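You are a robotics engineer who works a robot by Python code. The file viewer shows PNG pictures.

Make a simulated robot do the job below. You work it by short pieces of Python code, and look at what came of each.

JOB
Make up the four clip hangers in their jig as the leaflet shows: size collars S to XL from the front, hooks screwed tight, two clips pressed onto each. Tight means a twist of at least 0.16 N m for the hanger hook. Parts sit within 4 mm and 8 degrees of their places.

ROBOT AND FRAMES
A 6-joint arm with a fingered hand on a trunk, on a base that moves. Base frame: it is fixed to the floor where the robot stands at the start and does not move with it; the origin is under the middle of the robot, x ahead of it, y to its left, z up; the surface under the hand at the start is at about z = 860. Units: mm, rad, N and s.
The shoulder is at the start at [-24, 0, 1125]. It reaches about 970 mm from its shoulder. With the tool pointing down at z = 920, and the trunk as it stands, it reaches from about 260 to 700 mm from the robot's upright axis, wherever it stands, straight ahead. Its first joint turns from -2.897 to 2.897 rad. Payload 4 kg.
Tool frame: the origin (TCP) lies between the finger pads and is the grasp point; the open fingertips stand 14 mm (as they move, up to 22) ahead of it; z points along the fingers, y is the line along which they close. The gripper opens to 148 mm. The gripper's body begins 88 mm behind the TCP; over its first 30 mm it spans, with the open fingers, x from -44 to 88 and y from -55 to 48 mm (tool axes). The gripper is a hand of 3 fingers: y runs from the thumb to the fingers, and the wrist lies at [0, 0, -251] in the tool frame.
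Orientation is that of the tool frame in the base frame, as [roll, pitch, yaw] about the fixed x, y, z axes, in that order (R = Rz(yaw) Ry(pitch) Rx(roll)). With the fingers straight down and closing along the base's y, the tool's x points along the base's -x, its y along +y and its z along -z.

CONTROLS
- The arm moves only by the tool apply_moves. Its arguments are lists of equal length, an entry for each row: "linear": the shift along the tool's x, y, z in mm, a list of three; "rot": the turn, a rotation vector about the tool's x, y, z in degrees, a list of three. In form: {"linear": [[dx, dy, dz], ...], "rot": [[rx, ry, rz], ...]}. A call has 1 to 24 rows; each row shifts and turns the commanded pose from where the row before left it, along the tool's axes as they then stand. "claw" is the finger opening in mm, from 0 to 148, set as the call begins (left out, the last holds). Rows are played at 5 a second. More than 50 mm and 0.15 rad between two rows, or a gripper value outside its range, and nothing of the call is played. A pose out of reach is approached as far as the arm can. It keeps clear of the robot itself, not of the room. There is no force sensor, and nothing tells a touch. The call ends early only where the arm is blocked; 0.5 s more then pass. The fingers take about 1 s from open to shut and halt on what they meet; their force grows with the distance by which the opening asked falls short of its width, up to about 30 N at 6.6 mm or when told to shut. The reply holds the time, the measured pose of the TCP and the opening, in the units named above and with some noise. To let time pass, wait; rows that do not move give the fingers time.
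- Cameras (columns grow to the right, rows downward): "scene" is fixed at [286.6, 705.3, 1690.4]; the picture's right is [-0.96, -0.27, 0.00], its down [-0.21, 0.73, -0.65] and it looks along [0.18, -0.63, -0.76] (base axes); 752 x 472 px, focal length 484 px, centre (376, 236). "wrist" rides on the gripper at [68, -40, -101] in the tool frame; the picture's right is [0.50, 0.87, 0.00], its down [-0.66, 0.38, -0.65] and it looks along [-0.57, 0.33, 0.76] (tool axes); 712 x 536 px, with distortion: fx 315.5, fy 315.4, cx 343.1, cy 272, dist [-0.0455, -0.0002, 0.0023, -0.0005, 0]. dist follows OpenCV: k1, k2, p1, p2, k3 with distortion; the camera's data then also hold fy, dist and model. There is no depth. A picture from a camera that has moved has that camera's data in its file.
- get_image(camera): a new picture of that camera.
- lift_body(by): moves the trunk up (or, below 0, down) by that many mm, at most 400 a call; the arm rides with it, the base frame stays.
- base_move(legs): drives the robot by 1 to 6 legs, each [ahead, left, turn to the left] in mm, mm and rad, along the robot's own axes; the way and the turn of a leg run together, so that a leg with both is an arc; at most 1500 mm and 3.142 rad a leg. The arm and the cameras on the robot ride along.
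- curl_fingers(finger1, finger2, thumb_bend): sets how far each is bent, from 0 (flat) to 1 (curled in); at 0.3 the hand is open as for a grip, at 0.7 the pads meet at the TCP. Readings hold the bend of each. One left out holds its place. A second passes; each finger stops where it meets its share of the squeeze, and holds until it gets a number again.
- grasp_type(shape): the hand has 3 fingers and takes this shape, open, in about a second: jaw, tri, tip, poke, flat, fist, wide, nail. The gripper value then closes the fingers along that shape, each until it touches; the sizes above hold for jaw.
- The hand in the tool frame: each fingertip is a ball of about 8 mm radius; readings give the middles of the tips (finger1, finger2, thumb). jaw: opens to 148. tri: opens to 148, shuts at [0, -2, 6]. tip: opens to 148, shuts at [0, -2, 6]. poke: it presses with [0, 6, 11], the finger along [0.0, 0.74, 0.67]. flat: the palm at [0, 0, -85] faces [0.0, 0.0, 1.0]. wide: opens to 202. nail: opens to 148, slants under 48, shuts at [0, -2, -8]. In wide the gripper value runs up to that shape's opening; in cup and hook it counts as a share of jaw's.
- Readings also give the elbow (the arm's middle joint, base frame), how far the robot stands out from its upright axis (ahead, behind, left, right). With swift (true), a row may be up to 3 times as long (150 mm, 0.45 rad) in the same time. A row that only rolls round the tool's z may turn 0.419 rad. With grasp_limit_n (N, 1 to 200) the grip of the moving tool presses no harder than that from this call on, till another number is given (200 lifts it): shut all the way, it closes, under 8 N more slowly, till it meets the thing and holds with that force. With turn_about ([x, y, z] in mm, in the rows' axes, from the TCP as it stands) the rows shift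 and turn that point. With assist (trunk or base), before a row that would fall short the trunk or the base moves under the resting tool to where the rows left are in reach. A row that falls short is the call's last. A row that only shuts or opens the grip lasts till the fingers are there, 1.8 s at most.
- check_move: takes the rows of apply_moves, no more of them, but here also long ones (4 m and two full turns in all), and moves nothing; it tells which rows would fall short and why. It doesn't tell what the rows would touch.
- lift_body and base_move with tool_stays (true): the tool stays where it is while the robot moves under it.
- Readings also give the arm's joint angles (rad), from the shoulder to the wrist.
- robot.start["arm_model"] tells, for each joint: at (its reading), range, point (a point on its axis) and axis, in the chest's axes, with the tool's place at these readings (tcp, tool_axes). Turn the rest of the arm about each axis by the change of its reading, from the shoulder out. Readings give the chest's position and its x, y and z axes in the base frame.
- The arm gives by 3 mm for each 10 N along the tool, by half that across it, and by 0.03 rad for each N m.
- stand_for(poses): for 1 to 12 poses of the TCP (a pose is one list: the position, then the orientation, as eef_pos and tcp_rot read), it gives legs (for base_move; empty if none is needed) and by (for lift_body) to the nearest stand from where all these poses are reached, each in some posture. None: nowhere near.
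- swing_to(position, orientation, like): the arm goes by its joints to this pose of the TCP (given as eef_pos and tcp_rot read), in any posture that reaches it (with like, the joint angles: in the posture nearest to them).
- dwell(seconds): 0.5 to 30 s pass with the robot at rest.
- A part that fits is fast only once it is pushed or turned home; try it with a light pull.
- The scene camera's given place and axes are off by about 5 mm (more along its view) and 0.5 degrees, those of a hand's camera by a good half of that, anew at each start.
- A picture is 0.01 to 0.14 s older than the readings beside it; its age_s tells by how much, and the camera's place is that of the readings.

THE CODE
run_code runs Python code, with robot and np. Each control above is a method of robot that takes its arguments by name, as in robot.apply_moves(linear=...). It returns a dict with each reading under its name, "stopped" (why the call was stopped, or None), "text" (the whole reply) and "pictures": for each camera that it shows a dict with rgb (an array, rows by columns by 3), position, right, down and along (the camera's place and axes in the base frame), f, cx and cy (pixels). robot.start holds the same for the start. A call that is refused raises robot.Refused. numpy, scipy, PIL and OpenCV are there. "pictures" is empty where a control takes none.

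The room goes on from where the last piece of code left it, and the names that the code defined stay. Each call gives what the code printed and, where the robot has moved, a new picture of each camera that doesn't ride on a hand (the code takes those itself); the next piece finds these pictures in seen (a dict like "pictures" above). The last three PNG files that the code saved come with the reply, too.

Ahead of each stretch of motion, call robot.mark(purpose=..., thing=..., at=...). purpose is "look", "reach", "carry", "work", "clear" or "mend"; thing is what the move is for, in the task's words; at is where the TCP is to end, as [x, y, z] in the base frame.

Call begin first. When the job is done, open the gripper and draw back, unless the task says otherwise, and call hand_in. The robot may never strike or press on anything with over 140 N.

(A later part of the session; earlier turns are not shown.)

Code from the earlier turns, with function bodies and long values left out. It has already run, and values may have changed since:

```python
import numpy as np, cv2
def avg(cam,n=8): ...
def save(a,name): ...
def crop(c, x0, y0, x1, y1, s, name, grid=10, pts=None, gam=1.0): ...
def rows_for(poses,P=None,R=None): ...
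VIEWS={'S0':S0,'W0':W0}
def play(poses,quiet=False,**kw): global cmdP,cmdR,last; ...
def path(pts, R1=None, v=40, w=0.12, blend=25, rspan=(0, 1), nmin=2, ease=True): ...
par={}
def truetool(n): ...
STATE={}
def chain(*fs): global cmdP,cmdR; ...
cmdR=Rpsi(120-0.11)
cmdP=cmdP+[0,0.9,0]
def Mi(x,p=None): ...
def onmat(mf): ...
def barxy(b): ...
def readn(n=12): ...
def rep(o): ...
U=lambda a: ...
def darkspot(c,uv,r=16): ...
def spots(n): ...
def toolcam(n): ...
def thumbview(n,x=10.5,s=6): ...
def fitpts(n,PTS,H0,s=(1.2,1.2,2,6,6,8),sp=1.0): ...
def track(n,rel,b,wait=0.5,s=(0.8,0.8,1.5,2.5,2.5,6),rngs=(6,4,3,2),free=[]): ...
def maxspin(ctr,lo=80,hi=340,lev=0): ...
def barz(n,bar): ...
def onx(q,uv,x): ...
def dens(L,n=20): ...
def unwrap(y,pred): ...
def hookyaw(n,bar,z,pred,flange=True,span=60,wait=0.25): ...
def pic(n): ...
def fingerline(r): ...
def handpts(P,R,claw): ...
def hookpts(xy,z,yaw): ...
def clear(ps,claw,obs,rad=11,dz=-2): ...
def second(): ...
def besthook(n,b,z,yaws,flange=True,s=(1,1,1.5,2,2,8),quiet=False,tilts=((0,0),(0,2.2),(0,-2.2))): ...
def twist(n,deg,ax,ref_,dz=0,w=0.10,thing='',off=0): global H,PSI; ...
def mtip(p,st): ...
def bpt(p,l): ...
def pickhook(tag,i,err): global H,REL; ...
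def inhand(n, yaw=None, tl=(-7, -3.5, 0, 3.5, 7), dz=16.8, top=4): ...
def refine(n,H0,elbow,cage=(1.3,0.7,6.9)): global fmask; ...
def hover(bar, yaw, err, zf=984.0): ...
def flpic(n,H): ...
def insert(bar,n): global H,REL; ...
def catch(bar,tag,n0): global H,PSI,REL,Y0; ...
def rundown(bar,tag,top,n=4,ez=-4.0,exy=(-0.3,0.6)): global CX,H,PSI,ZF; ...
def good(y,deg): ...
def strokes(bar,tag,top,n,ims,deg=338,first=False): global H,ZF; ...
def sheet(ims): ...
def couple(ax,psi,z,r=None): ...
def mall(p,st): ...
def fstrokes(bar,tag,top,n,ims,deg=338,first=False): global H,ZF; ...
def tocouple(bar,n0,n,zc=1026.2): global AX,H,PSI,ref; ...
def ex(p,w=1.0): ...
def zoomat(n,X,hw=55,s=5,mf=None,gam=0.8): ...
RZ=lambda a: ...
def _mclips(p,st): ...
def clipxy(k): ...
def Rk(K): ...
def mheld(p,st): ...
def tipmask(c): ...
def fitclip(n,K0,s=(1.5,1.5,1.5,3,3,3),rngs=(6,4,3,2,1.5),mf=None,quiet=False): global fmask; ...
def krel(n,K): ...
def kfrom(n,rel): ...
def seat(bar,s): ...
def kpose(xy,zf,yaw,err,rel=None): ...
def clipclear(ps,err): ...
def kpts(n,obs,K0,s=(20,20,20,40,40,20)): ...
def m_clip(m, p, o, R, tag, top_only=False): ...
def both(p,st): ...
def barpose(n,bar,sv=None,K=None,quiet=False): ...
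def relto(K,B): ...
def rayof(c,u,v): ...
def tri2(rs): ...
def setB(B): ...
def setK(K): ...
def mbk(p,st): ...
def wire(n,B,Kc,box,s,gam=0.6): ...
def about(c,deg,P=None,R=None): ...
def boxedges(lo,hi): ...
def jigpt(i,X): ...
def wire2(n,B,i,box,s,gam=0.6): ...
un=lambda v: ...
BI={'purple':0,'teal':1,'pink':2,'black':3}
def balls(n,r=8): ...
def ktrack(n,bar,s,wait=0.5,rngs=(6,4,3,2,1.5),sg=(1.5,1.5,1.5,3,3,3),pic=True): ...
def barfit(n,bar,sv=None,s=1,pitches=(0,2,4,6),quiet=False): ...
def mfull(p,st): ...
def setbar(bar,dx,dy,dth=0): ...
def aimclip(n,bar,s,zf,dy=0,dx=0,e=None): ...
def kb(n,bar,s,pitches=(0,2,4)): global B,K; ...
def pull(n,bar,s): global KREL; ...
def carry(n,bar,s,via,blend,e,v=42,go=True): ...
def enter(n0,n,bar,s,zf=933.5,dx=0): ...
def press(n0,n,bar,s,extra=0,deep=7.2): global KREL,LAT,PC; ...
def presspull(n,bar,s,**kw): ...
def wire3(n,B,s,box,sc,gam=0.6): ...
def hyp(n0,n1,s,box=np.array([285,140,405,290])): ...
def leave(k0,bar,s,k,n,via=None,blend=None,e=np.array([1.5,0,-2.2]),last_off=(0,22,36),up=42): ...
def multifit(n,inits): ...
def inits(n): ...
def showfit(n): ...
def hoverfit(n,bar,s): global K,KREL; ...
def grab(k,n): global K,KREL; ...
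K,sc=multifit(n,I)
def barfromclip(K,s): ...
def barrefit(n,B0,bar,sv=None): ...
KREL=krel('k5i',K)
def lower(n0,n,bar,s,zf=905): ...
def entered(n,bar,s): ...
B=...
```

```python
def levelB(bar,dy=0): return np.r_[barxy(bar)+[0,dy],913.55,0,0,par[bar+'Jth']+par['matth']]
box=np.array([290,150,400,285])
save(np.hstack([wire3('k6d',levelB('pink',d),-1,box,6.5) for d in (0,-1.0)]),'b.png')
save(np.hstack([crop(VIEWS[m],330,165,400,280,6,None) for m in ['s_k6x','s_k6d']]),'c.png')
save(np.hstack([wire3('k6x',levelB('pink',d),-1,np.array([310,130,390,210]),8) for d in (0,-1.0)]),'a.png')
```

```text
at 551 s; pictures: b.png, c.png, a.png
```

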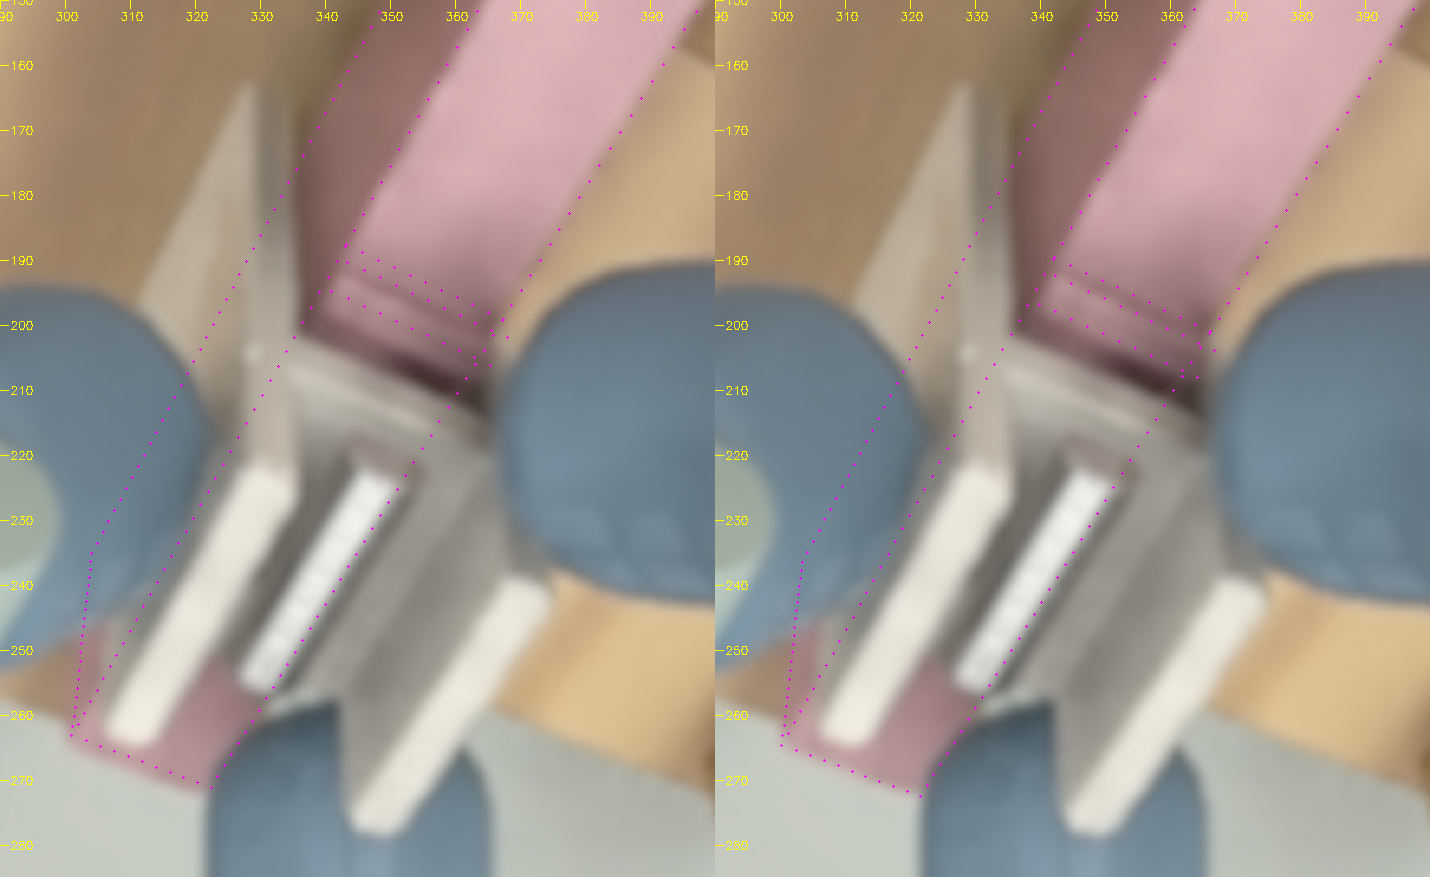

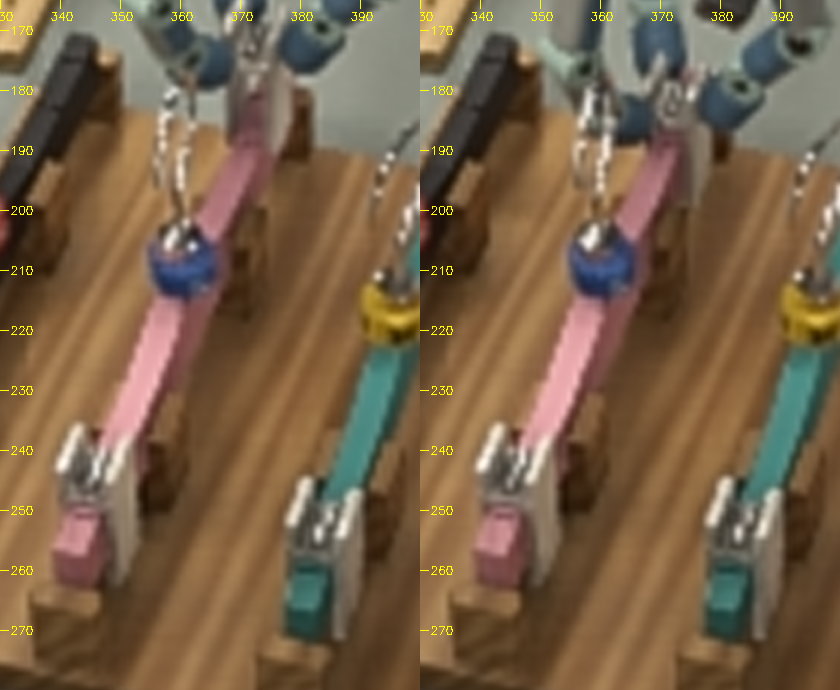

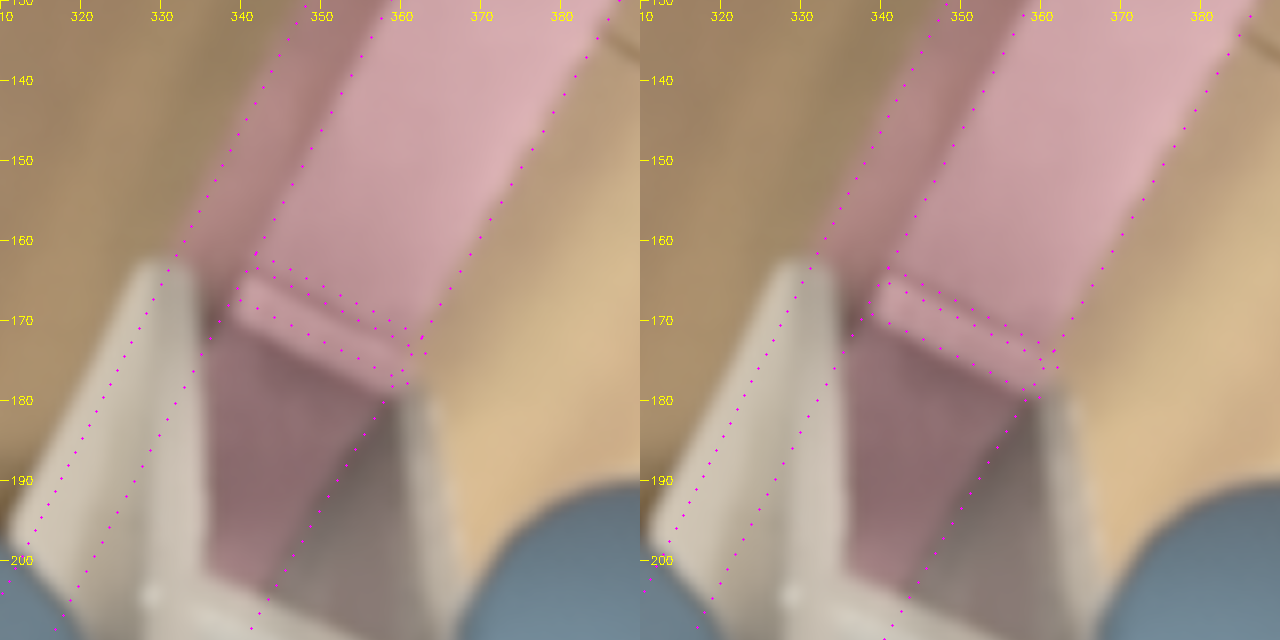

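```python
def shiftbar(bar,dy): q=Mi(barxy(bar)+[0,dy]); par[bar+'Jx'],par[bar+'Jy']=q[0],q[1]
shiftbar('pink',-1.1)
def press(n0,n,bar,s,extra=0,deep=7.4,dy=0):
    global KREL,PC,LAT
    p,R1=aimclip(n0,bar,s,901.2,dy=dy); slide=(barxy(bar)-jigpt(BI[bar],[[0,0,0]])[0,:2])[1]
    LAT=3.2+max(0,1.1+s*slide)+extra; d=np.r_[-s*U(90+seat(bar,s)[1]),0]; PC=p.copy()
    tgt=p+d*LAT+[0,0,-deep]
    ps=chain(lambda:path([np.r_[p[:2],cmdP[2]-1.2],p],R1,v=2.2,blend=0.5,rspan=(0,0.4),ease=False),lambda:path([p+d*(LAT-0.5)+[0,0,-0.3],p+d*LAT+[0,0,-2.5],tgt],v=2.4,blend=0.7,ease=False))
    print('LAT',round(LAT,1),len(ps))
    robot.mark(purpose='work',thing='clip onto %s bar, %s end'%(bar,'left' if s>0 else 'right'),at=tgt.tolist())
    play(ps); KREL=(KREL[0]+cmdR.T@(-d*1.2+[0,0,1]),KREL[1]); kb(n,bar,s); KREL=krel(n,K)
def presspull(n,bar,s,**kw):
    press(n+'d',n+'e',bar,s,**kw)
    T,R=truetool(n+'e'); give=(T-cmdP)-(truetool(n+'d')[0]-VIEWS[n+'d']['cmdP']); print('give',give.round(2))
    if abs(K[3])<2 and 899<K[2]<900.7 and give[2]>3.2:
        pull(n+'f',bar,s); hyp(n+'e',n+'f',s)
presspull('k6','pink',-1,extra=1.2,dy=-0.3)
```

```text
LAT 6.3 8
t 552.6 pos [519.5, -69.0, 952.8] err [-0.3 -1.4  2.7] roterr [ 0.13 -0.37  0.54] grip 23.9 bend [0.65, 0.64, 0.64] stop None
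   tips [[15.4, 9.7, 4.9], [-17.0, 10.1, 6.4], [0.1, -17.5, 5.4]] q [-0.192, 0.527, 0.0, 1.616, -0.033, 0.84, 0.262]
k6e tool-cmd [-0.34 -0.12  2.92] clip [-0.03, 2.87, 899.85, 1.62, 0.67, 0.54] pred [0.5, 2.51, 899.44, -0.16, -0.55, 0.46] score 53 tips [[15.4, 9.7, 4.9], [-17.0, 10.1, 6.4], [0.1, -17.5, 5.4]]
k6e bar [-0.38, 1.06, 0.0, 0.33, 0.44, 0.59] score 209
clip in bar [-0.53, -93.27, 900.39, 1.28, 0.23, -0.05] bridge y -94.13
give [-0.07 -2.08  4.66]
k6f tool-cmd [-0.24  2.19 -2.35] clip [-0.29, 2.42, 902.72, 0.36, 0.3, 1.19] pred [-0.15, 2.49, 902.79, 1.74, 0.86, 0.53] score 48 tips [[15.7, 9.7, 6.1], [-17.0, 10.1, 6.4], [0.1, -17.7, 5.4]]
k6f bar [-0.47, 0.9, 0.45, -0.66, 0.33, 0.49] score 203
clip in bar [-0.58, -93.34, 901.19, 1.01, -0.04, 0.7] bridge y -94.01
if fast, bar [-1.42 -0.17  0.82 -1.26 -0.37  0.65]
at 554 s; pictures: scene, w.png, b.png
```

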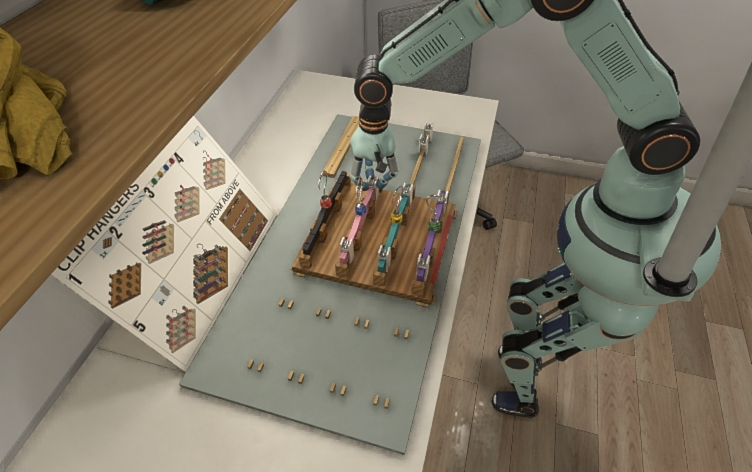

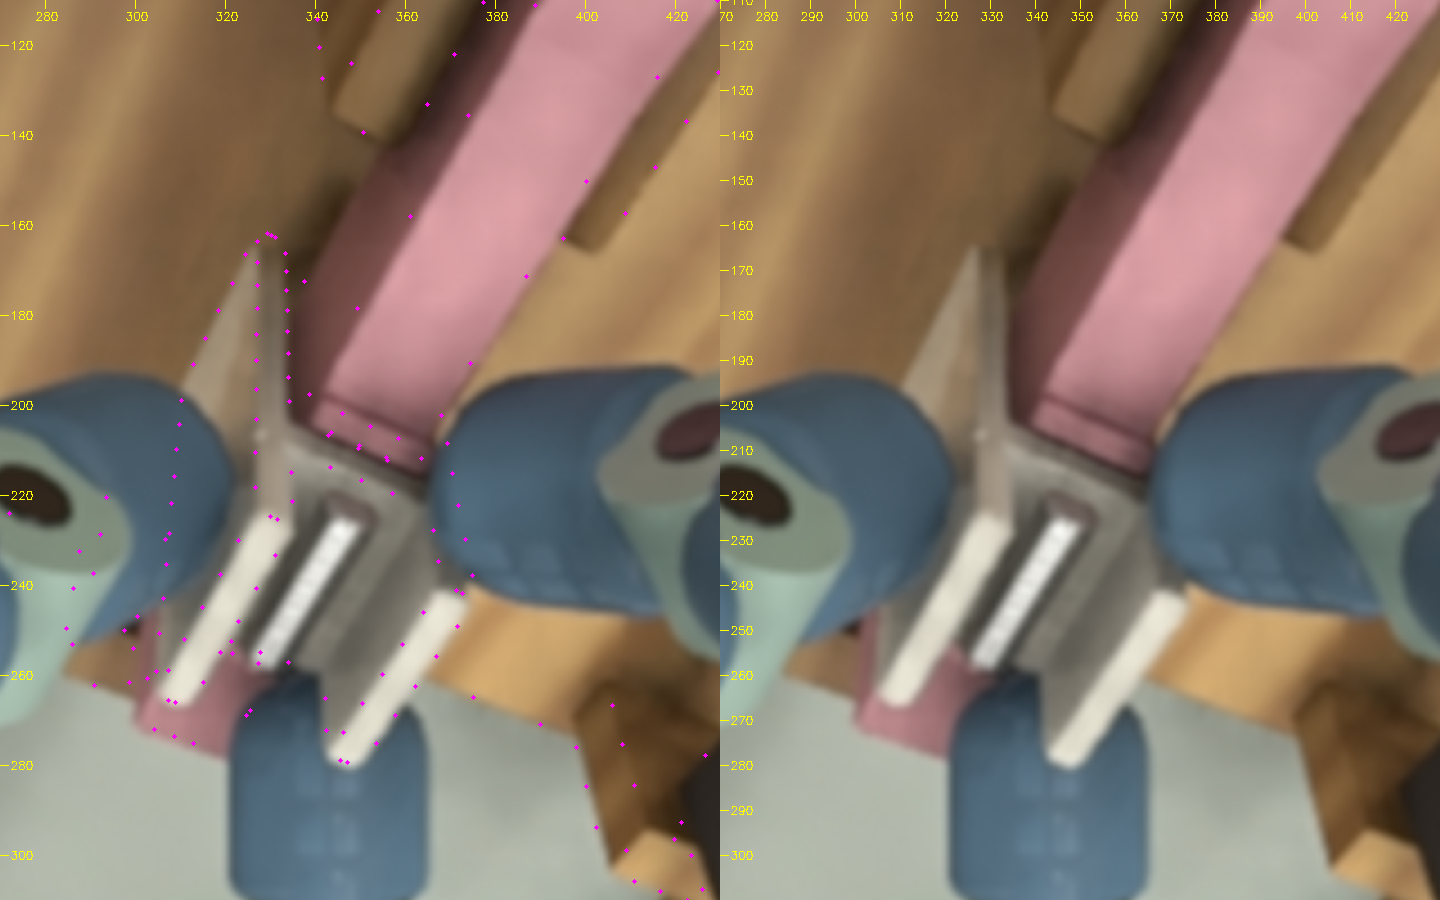

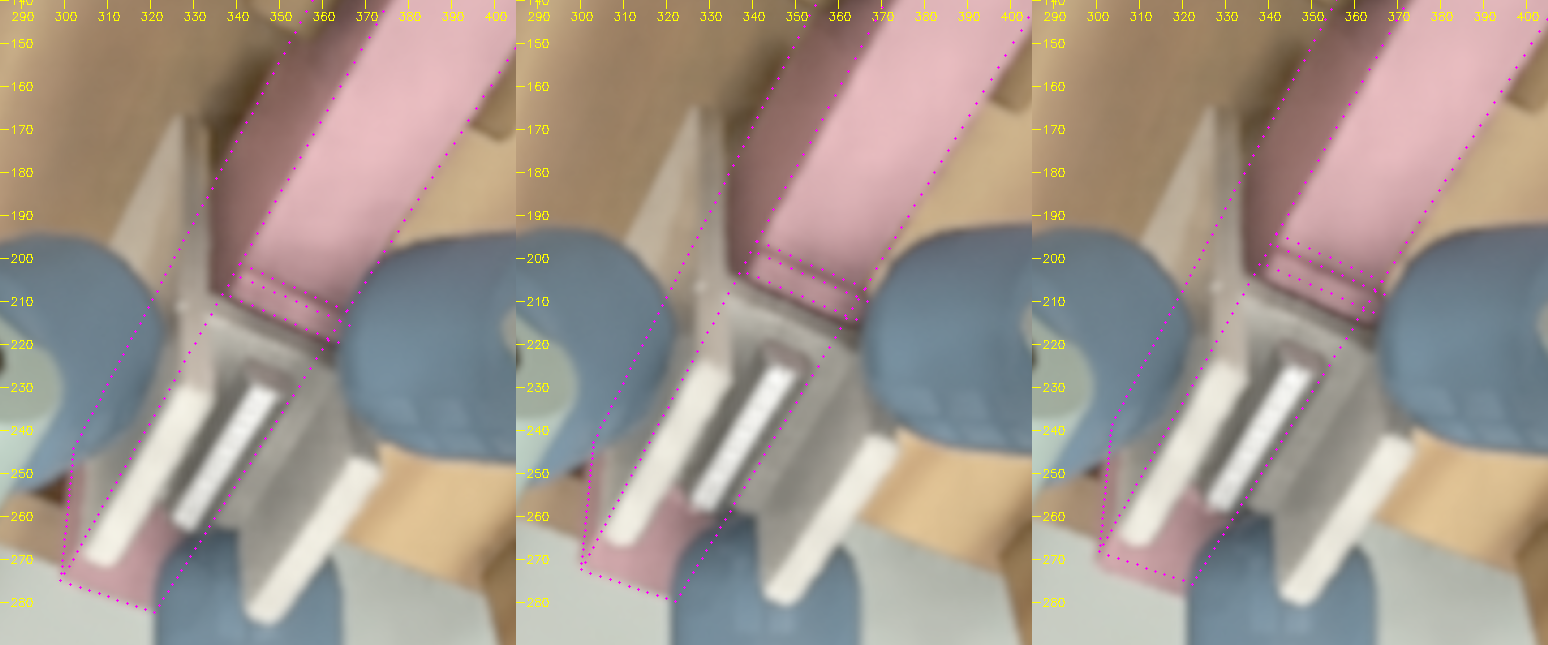

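```python
leave('B1','pink',-1,'B2','k7',e=np.array([0.8,1.0,-2.6]),last_off=(5,18,36))
```

```text
9 hook clearance [112.2  69.1  31.1  44.6] [[519.0, -71.0, 968.0], [517.0, -79.0, 996.0], [504.0, -118.0, 998.0], [491.0, -158.0, 998.0], [478.0, -198.0, 999.0], [465.0, -238.0, 999.0], [453.0, -276.0, 992.0], [448.0, -291.0, 971.0], [447.0, -295.0, 963.0]]
t 557.4 pos [447.1, -294.4, 962.1] err [-0.2  0.6 -0.5] roterr [-0.   -0.15  0.47] grip 41.5 bend [0.59, 0.59, 0.59] stop None
   tips [[25.3, 15.4, 6.1], [-25.7, 15.1, 6.3], [0.0, -29.2, 6.0]] q [0.265, 0.393, 0.0, 1.841, 0.051, 0.778, -0.295]
tool-cmd [ 1.58  0.65 -1.82] hand-clip [ 3.98 -0.12] yaw -0.16 [ 0.1  -0.12  0.44]
at 557 s; pictures: scene, a.png
```

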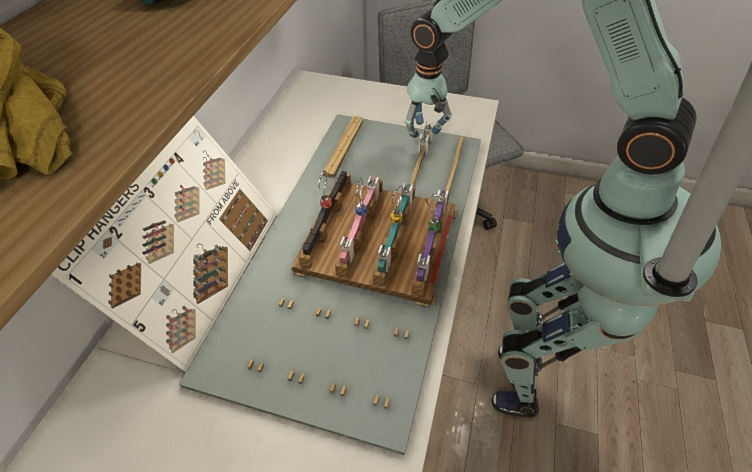

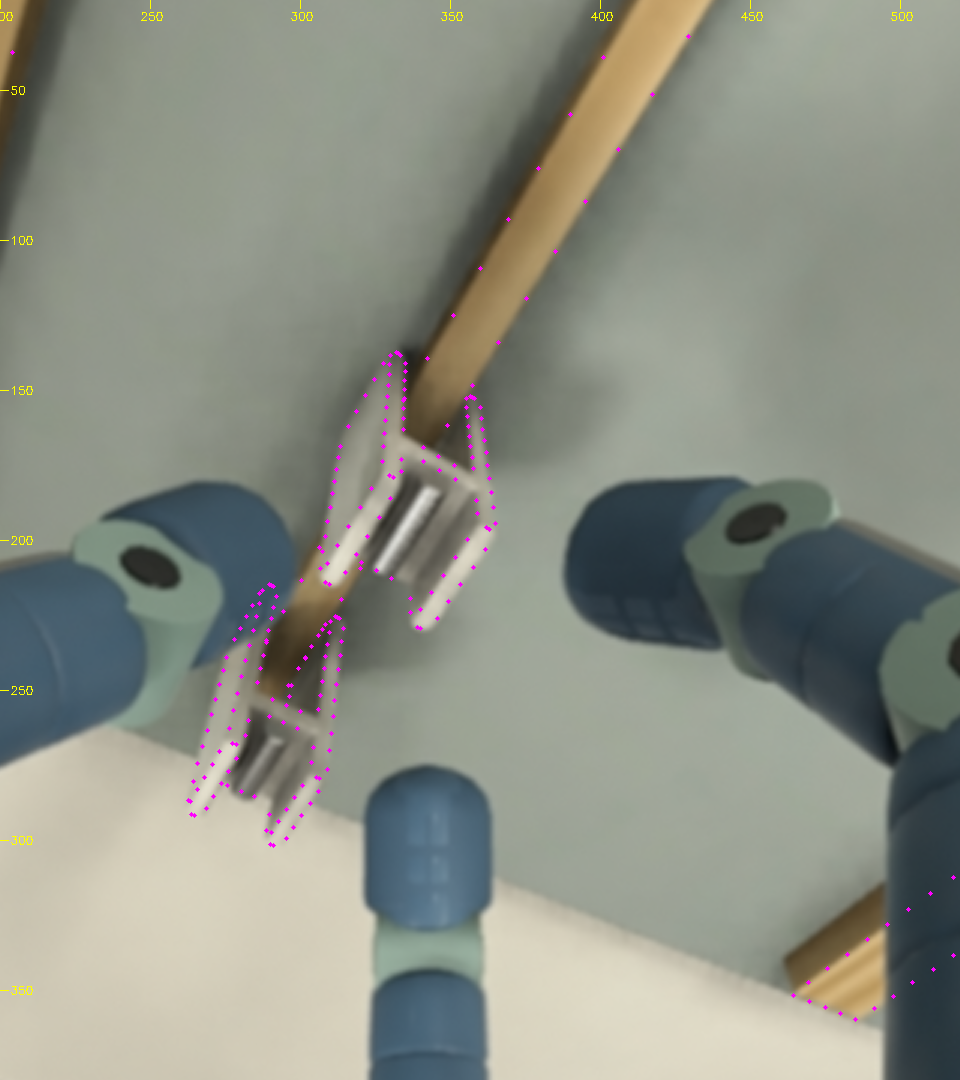

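```python
grab('B2','k7')
e=np.array([-0.5,2.4,-2.0])
p,R1=aimclip('k7b','black',1,947,e=e)
ps=path([cmdP+[0,0,50],[482,-75,1068],[484,100,1068],[560,122,1036],p+[0,0,16],p],R1,v=44,blend=[30,55,38,25,10])
print(len(ps),clipclear(ps,e),np.array([q[0] for q in ps]).round(0).tolist())
l,ro=rows_for(ps+[(p+[0,0,-55],R1)]); r=robot.check_move(linear=l,rot=ro); print(r['text'])
```

```text
t 560.1 pos [447.9, -294.6, 925.6] err [ 1.6  0.3 -2. ] roterr [-0.   -0.03  0.16] grip 23.1 bend [0.64, 0.65, 0.64] stop None
   tips [[17.4, 10.4, 4.6], [-15.1, 8.7, 4.8], [-0.6, -17.1, 5.4]] q [0.262, 0.456, 0.0, 1.862, 0.054, 0.696, -0.286]
tool-cmd [ 1.71  1.07 -2.91] clip-rail [0.33, 0.99, 1.32, -0.17, 1.91, 3.82] score 65 hand-clip [ 2.8  -0.61 53.59]
   refit [445.31, -293.4, 870.65, -0.13, 1.76, 2.97] 66 [ 0.4  -2.72 54.07]
16 (np.float64(24.5), np.float64(20.4)) [[446.0, -295.0, 939.0], [447.0, -290.0, 969.0], [453.0, -257.0, 993.0], [459.0, -218.0, 1009.0], [465.0, -179.0, 1025.0], [472.0, -140.0, 1041.0], [477.0, -100.0, 1056.0], [481.0, -59.0, 1065.0], [483.0, -16.0, 1068.0], [483.0, 26.0, 1068.0], [484.0, 69.0, 1068.0], [504.0, 104.0, 1060.0], [541.0, 117.0, 1044.0], [580.0, 119.0, 1028.0], [600.0, 116.0, 1013.0], [601.0, 116.0, 1003.0]]
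every row is in reach
fingertips at the last pose, as now bent (base frame): [[611.0, 135.0, 943.0], [607.0, 102.0, 942.0], [582.0, 119.0, 942.0]]
at 560 s; pictures: scene, w.png
```

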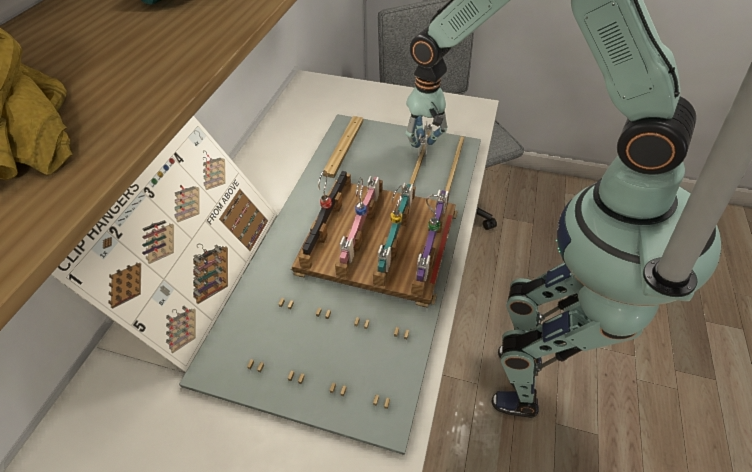

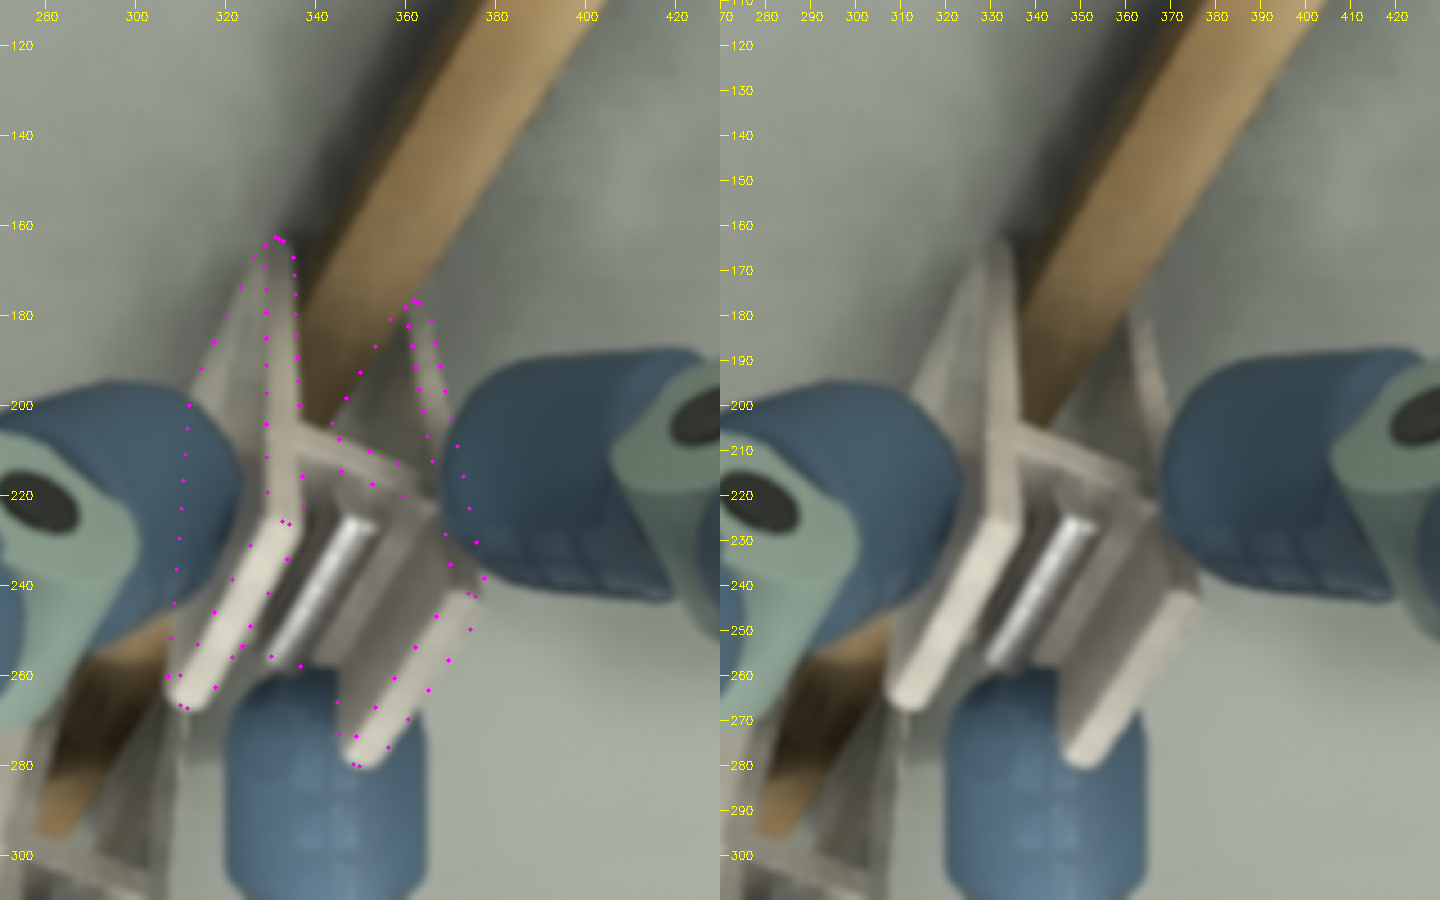

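```python
robot.mark(purpose='carry',thing='clip to black bar, left end',at=p.tolist())
play(ps); hoverfit('k7c','black',1)
save(np.hstack([wire3('k7c',levelB('black',d),1,np.array([320,105,400,190]),6,gam=0.45) for d in (-1,0,1.0)]),'a.png')
```

```text
t 563.7 pos [599.7, 117.3, 1002.5] err [-0.9  1.1 -0.6] roterr [ 0.03 -0.13  0.53] grip 23.0 bend [0.64, 0.65, 0.64] stop None
   tips [[17.1, 9.8, 4.4], [-15.5, 9.2, 5.4], [-0.6, -17.1, 5.4]] q [-0.452, 0.874, 0.0, 0.819, -0.073, 1.3, 0.539]
k7c tool-cmd [-1.39  2.73 -2.2 ] bar-slot [-0.15  0.34] 0.06 clip [0.49, 0.01, 947.08, 0.69, -0.64, -0.84] pred [-0.67, -0.23, 946.79, -0.06, -0.15, 0.05] score 61
   refit [0.57, -0.09, 946.85, 0.77, -0.65, -0.98] 62
at 564 s; pictures: scene, w.png, a.png
```

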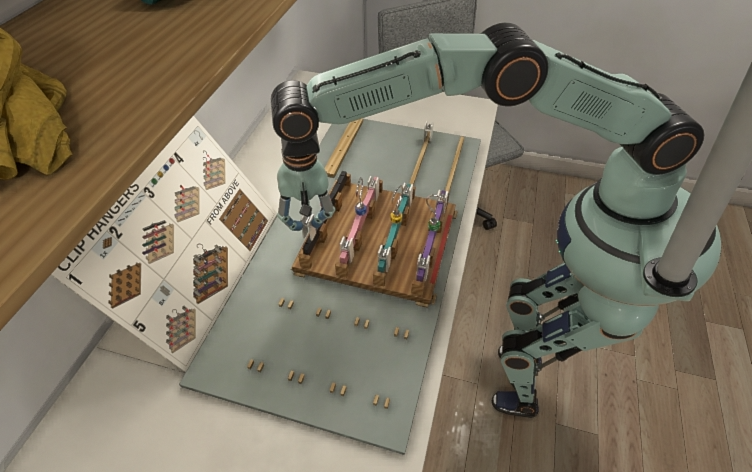

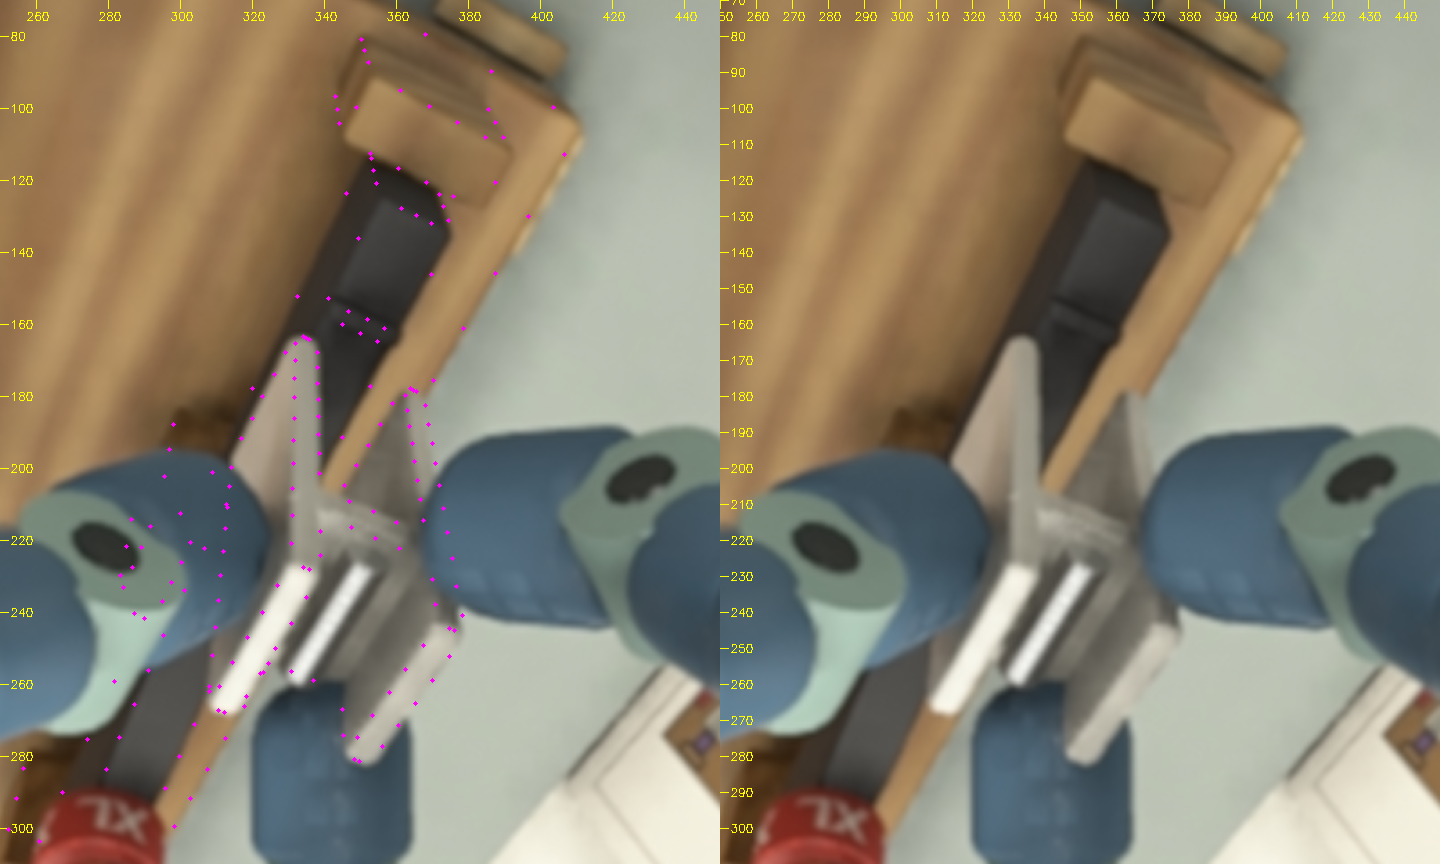

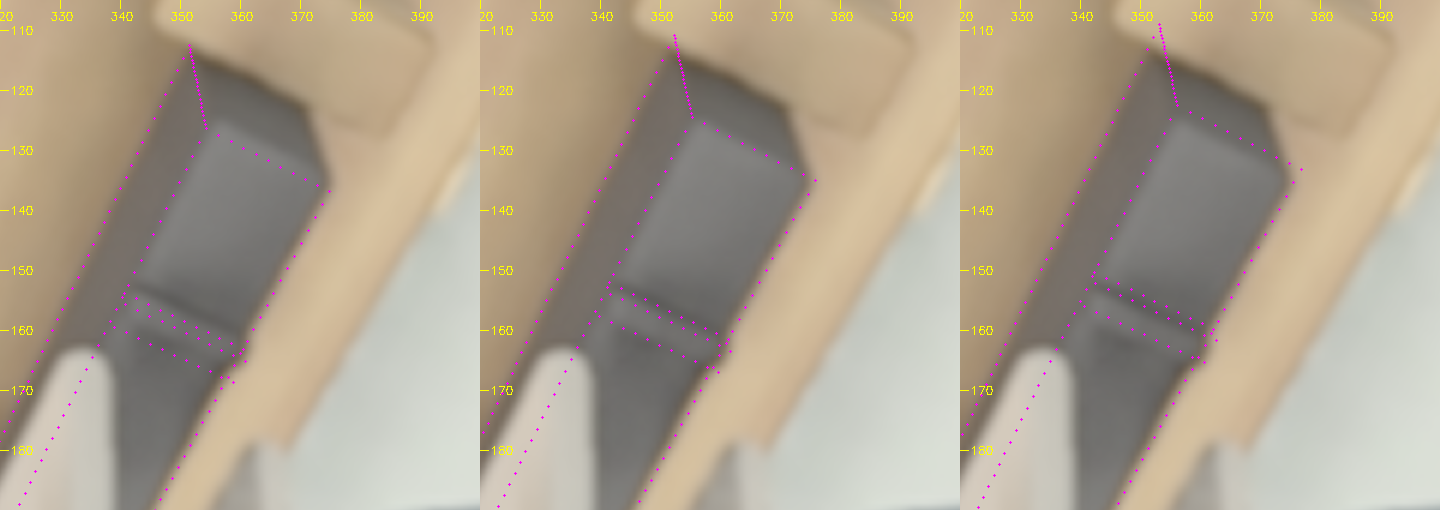

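```python
B=enter('k7c','k7x','black',1)
if entered('k7x','black',1):
    B=lower('k7x','k7d','black',1)
    save(np.hstack([wire3('k7d',levelB('black',d),1,np.array([320,130,400,225]),6,gam=0.45) for d in (-1,0,1.0)]),'a.png')
```

```text
k7x tool-cmd [-1.37  1.92 -1.89] bar-slot [-0.1   0.38] 0.06 clip [-0.44, -0.5, 934.05, 0.38, 0.58, -0.07] pred [-0.05, -0.8, 933.82, 0.04, 0.02, -0.1] score 68
   refit [-0.52, -0.53, 933.74, 0.51, 0.45, -0.85] 66
k7x bar [-0.08, -0.22, 0.18, 0.15, -0.05, -0.03] score 243
k7d tool-cmd [-1.69  2.84 -2.23] bar-slot [-0.16  0.66] 0.08 clip [-0.29, 1.33, 905.09, 0.54, 0.39, 0.81] pred [-0.07, 0.73, 904.66, 0.11, -0.18, 0.02] score 56
   refit [-0.4, 1.61, 905.53, 0.53, 0.34, 0.95] 55
k7d bar [-0.22, -0.14, -0.08, -0.03, 0.06, 0.02] score 216
at 566 s; pictures: scene, w.png, a.png
```

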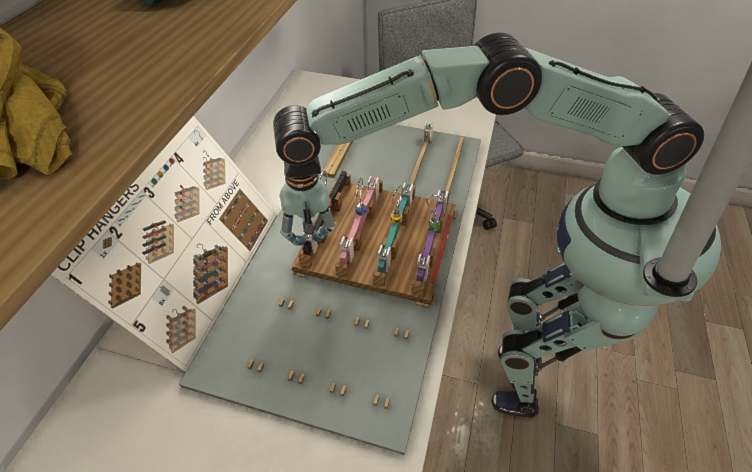

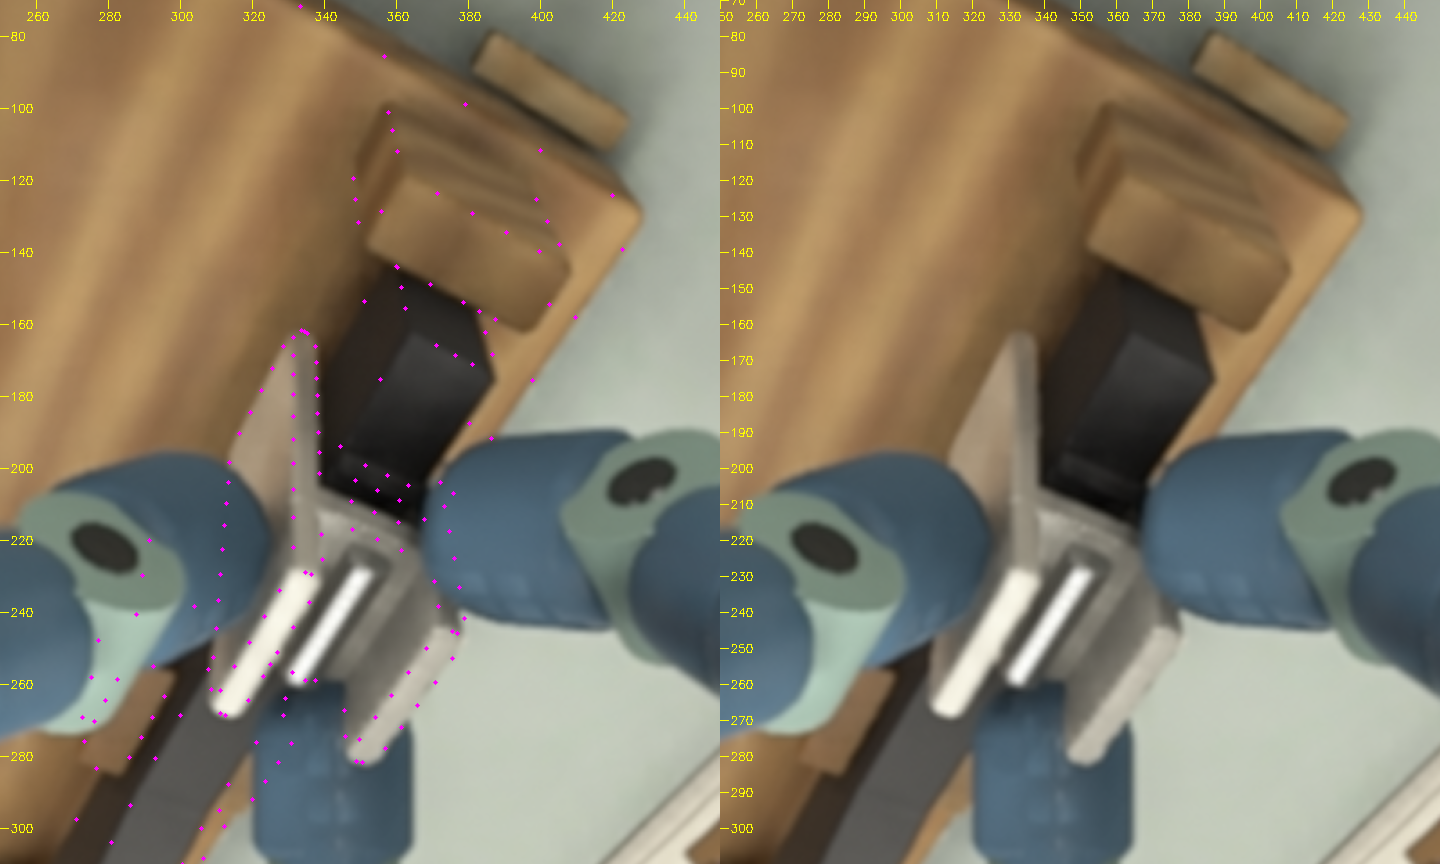

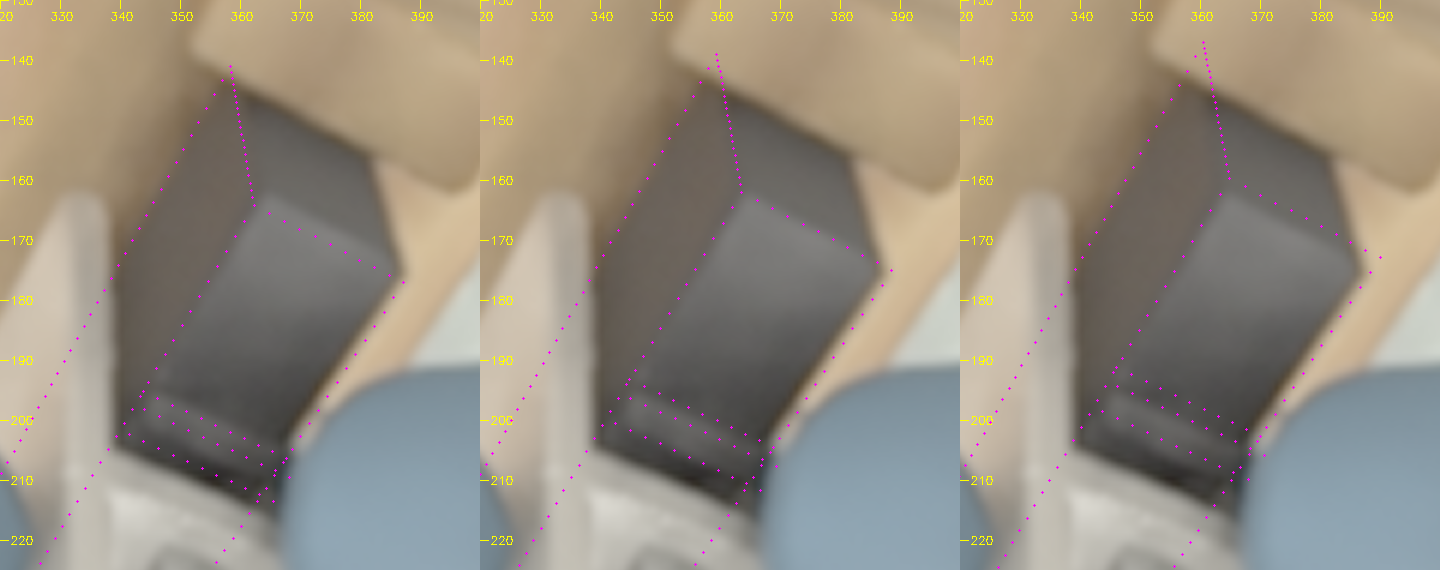

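```python
presspull('k7','black',1,extra=0.7,dy=-0.3,deep=7.6)
```

```text
LAT 5.7 9
t 568.0 pos [598.2, 114.7, 954.9] err [-2.6  3.8  5.8] roterr [ 0.27 -0.37  0.19] grip 23.7 bend [0.62, 0.66, 0.64] stop None
   tips [[19.0, 10.6, 5.5], [-14.0, 8.9, 4.4], [-0.6, -17.1, 5.4]] q [-0.454, 0.915, 0.0, 0.878, -0.103, 1.208, 0.545]
k7e tool-cmd [-1.69  4.53  3.97] clip [-0.14, -3.86, 900.69, -2.75, -0.25, 0.6] pred [0.08, -3.01, 900.8, 0.06, -0.13, -0.09] score 53 tips [[19.0, 10.6, 5.5], [-14.0, 8.9, 4.4], [-0.6, -17.1, 5.4]]
k7e bar [-0.01, -0.04, 1.18, -1.87, -0.61, -0.02] score 210
clip in bar [-0.29, 91.59, 902.49, -0.87, 0.34, 0.64] bridge y 92.17
give [0.  1.7 6.2]
at 568 s; pictures: scene, w.png
```

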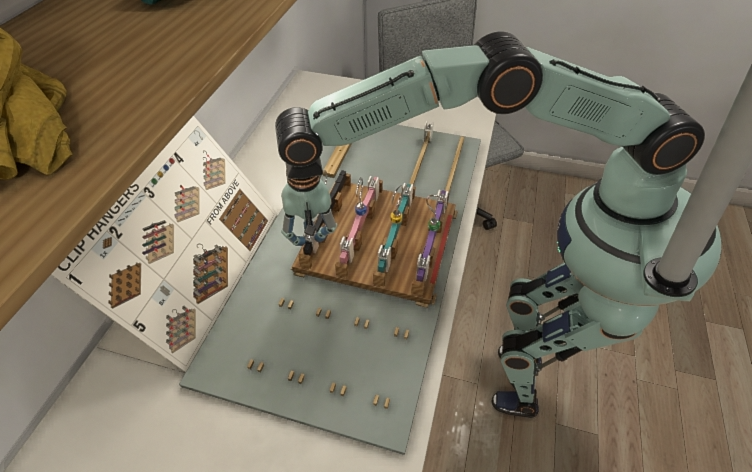

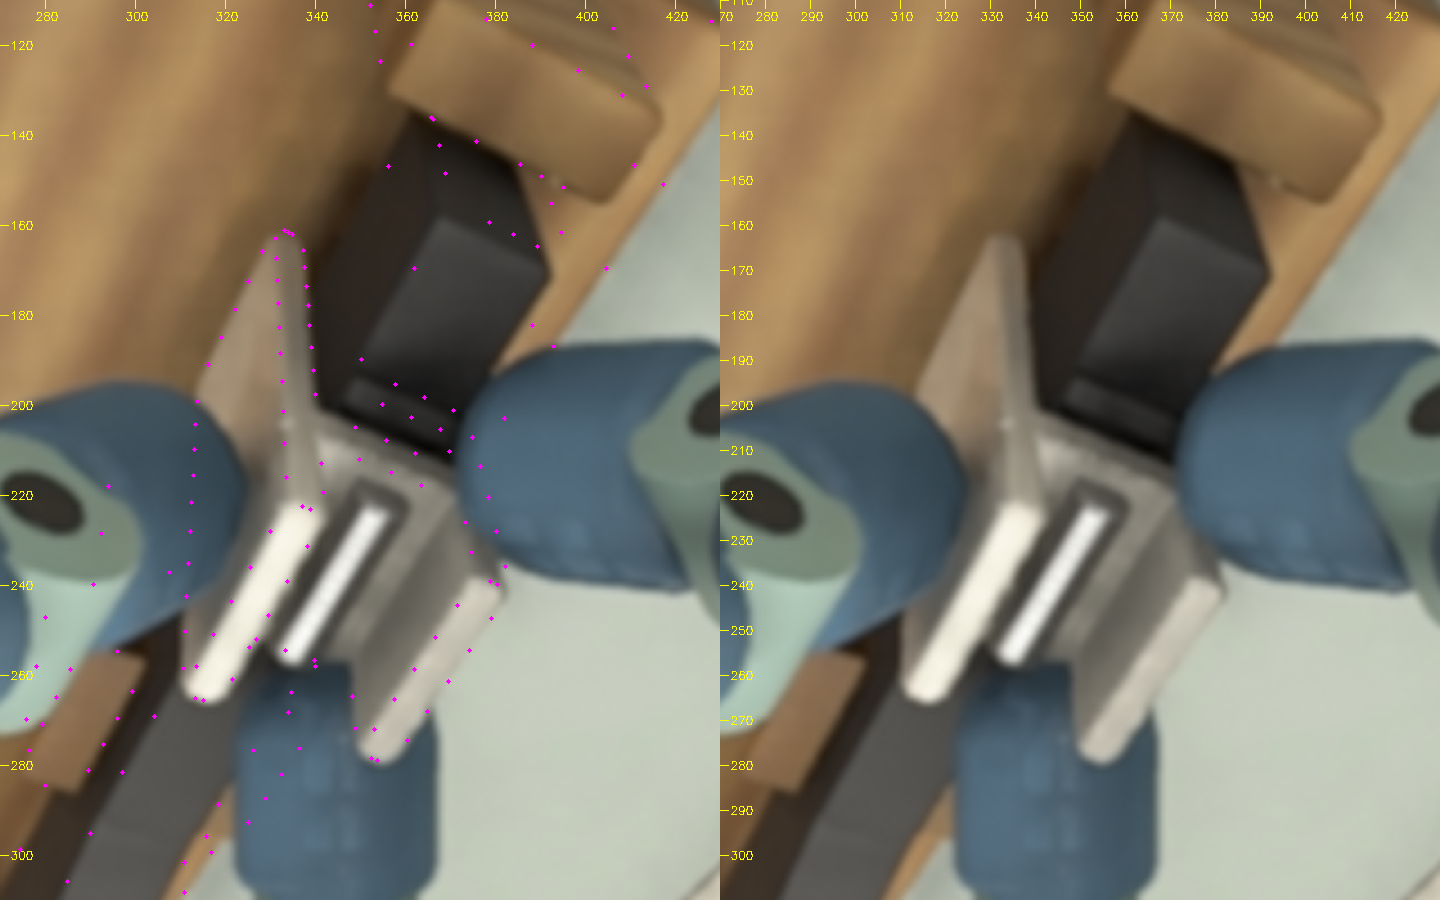

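```python
p=PC+[0,1.2,2.0]
robot.mark(purpose='mend',thing='clip on black bar, caught on the ridge',at=p.tolist())
play(path([cmdP+[0,2.5,8.5],p],v=4,blend=1.5,ease=False))
KREL=(KREL[0]+cmdR.T@np.array([0,-0.8,-0.8]),KREL[1])
kb('k7g','black',1,pitches=(0,2)); KREL=krel('k7g',K)
save(np.hstack([wire3('k7g',levelB('black',d),1,np.array([320,130,400,225]),6,gam=0.45) for d in (-2,-1,0)]),'a.png')
```

```text
t 569.4 pos [600.0, 119.7, 958.4] err [-0.9  1.9 -0.3] roterr [ 0.23 -0.2   0.19] grip 24.2 bend [0.63, 0.64, 0.64] stop None
   tips [[17.6, 11.5, 5.6], [-15.4, 8.9, 5.9], [-0.6, -17.1, 5.4]] q [-0.459, 0.922, 0.0, 0.852, -0.103, 1.23, 0.55]
k7g tool-cmd [-1.42  2.33 -1.61] clip [0.08, 0.86, 904.15, -0.24, 0.49, -2.0] pred [-0.09, 0.04, 903.9, -2.71, 0.04, 0.57] score 56 tips [[17.6, 11.5, 5.6], [-15.4, 8.9, 5.9], [-0.6, -17.1, 5.4]]
k7g bar [0.4, -0.44, -0.22, -0.06, -0.1, 0.1] score 210
clip in bar [-0.18, 96.31, 904.47, -0.19, 0.59, -2.09] bridge y 96.44
at 569 s; pictures: scene, w.png, a.png
```

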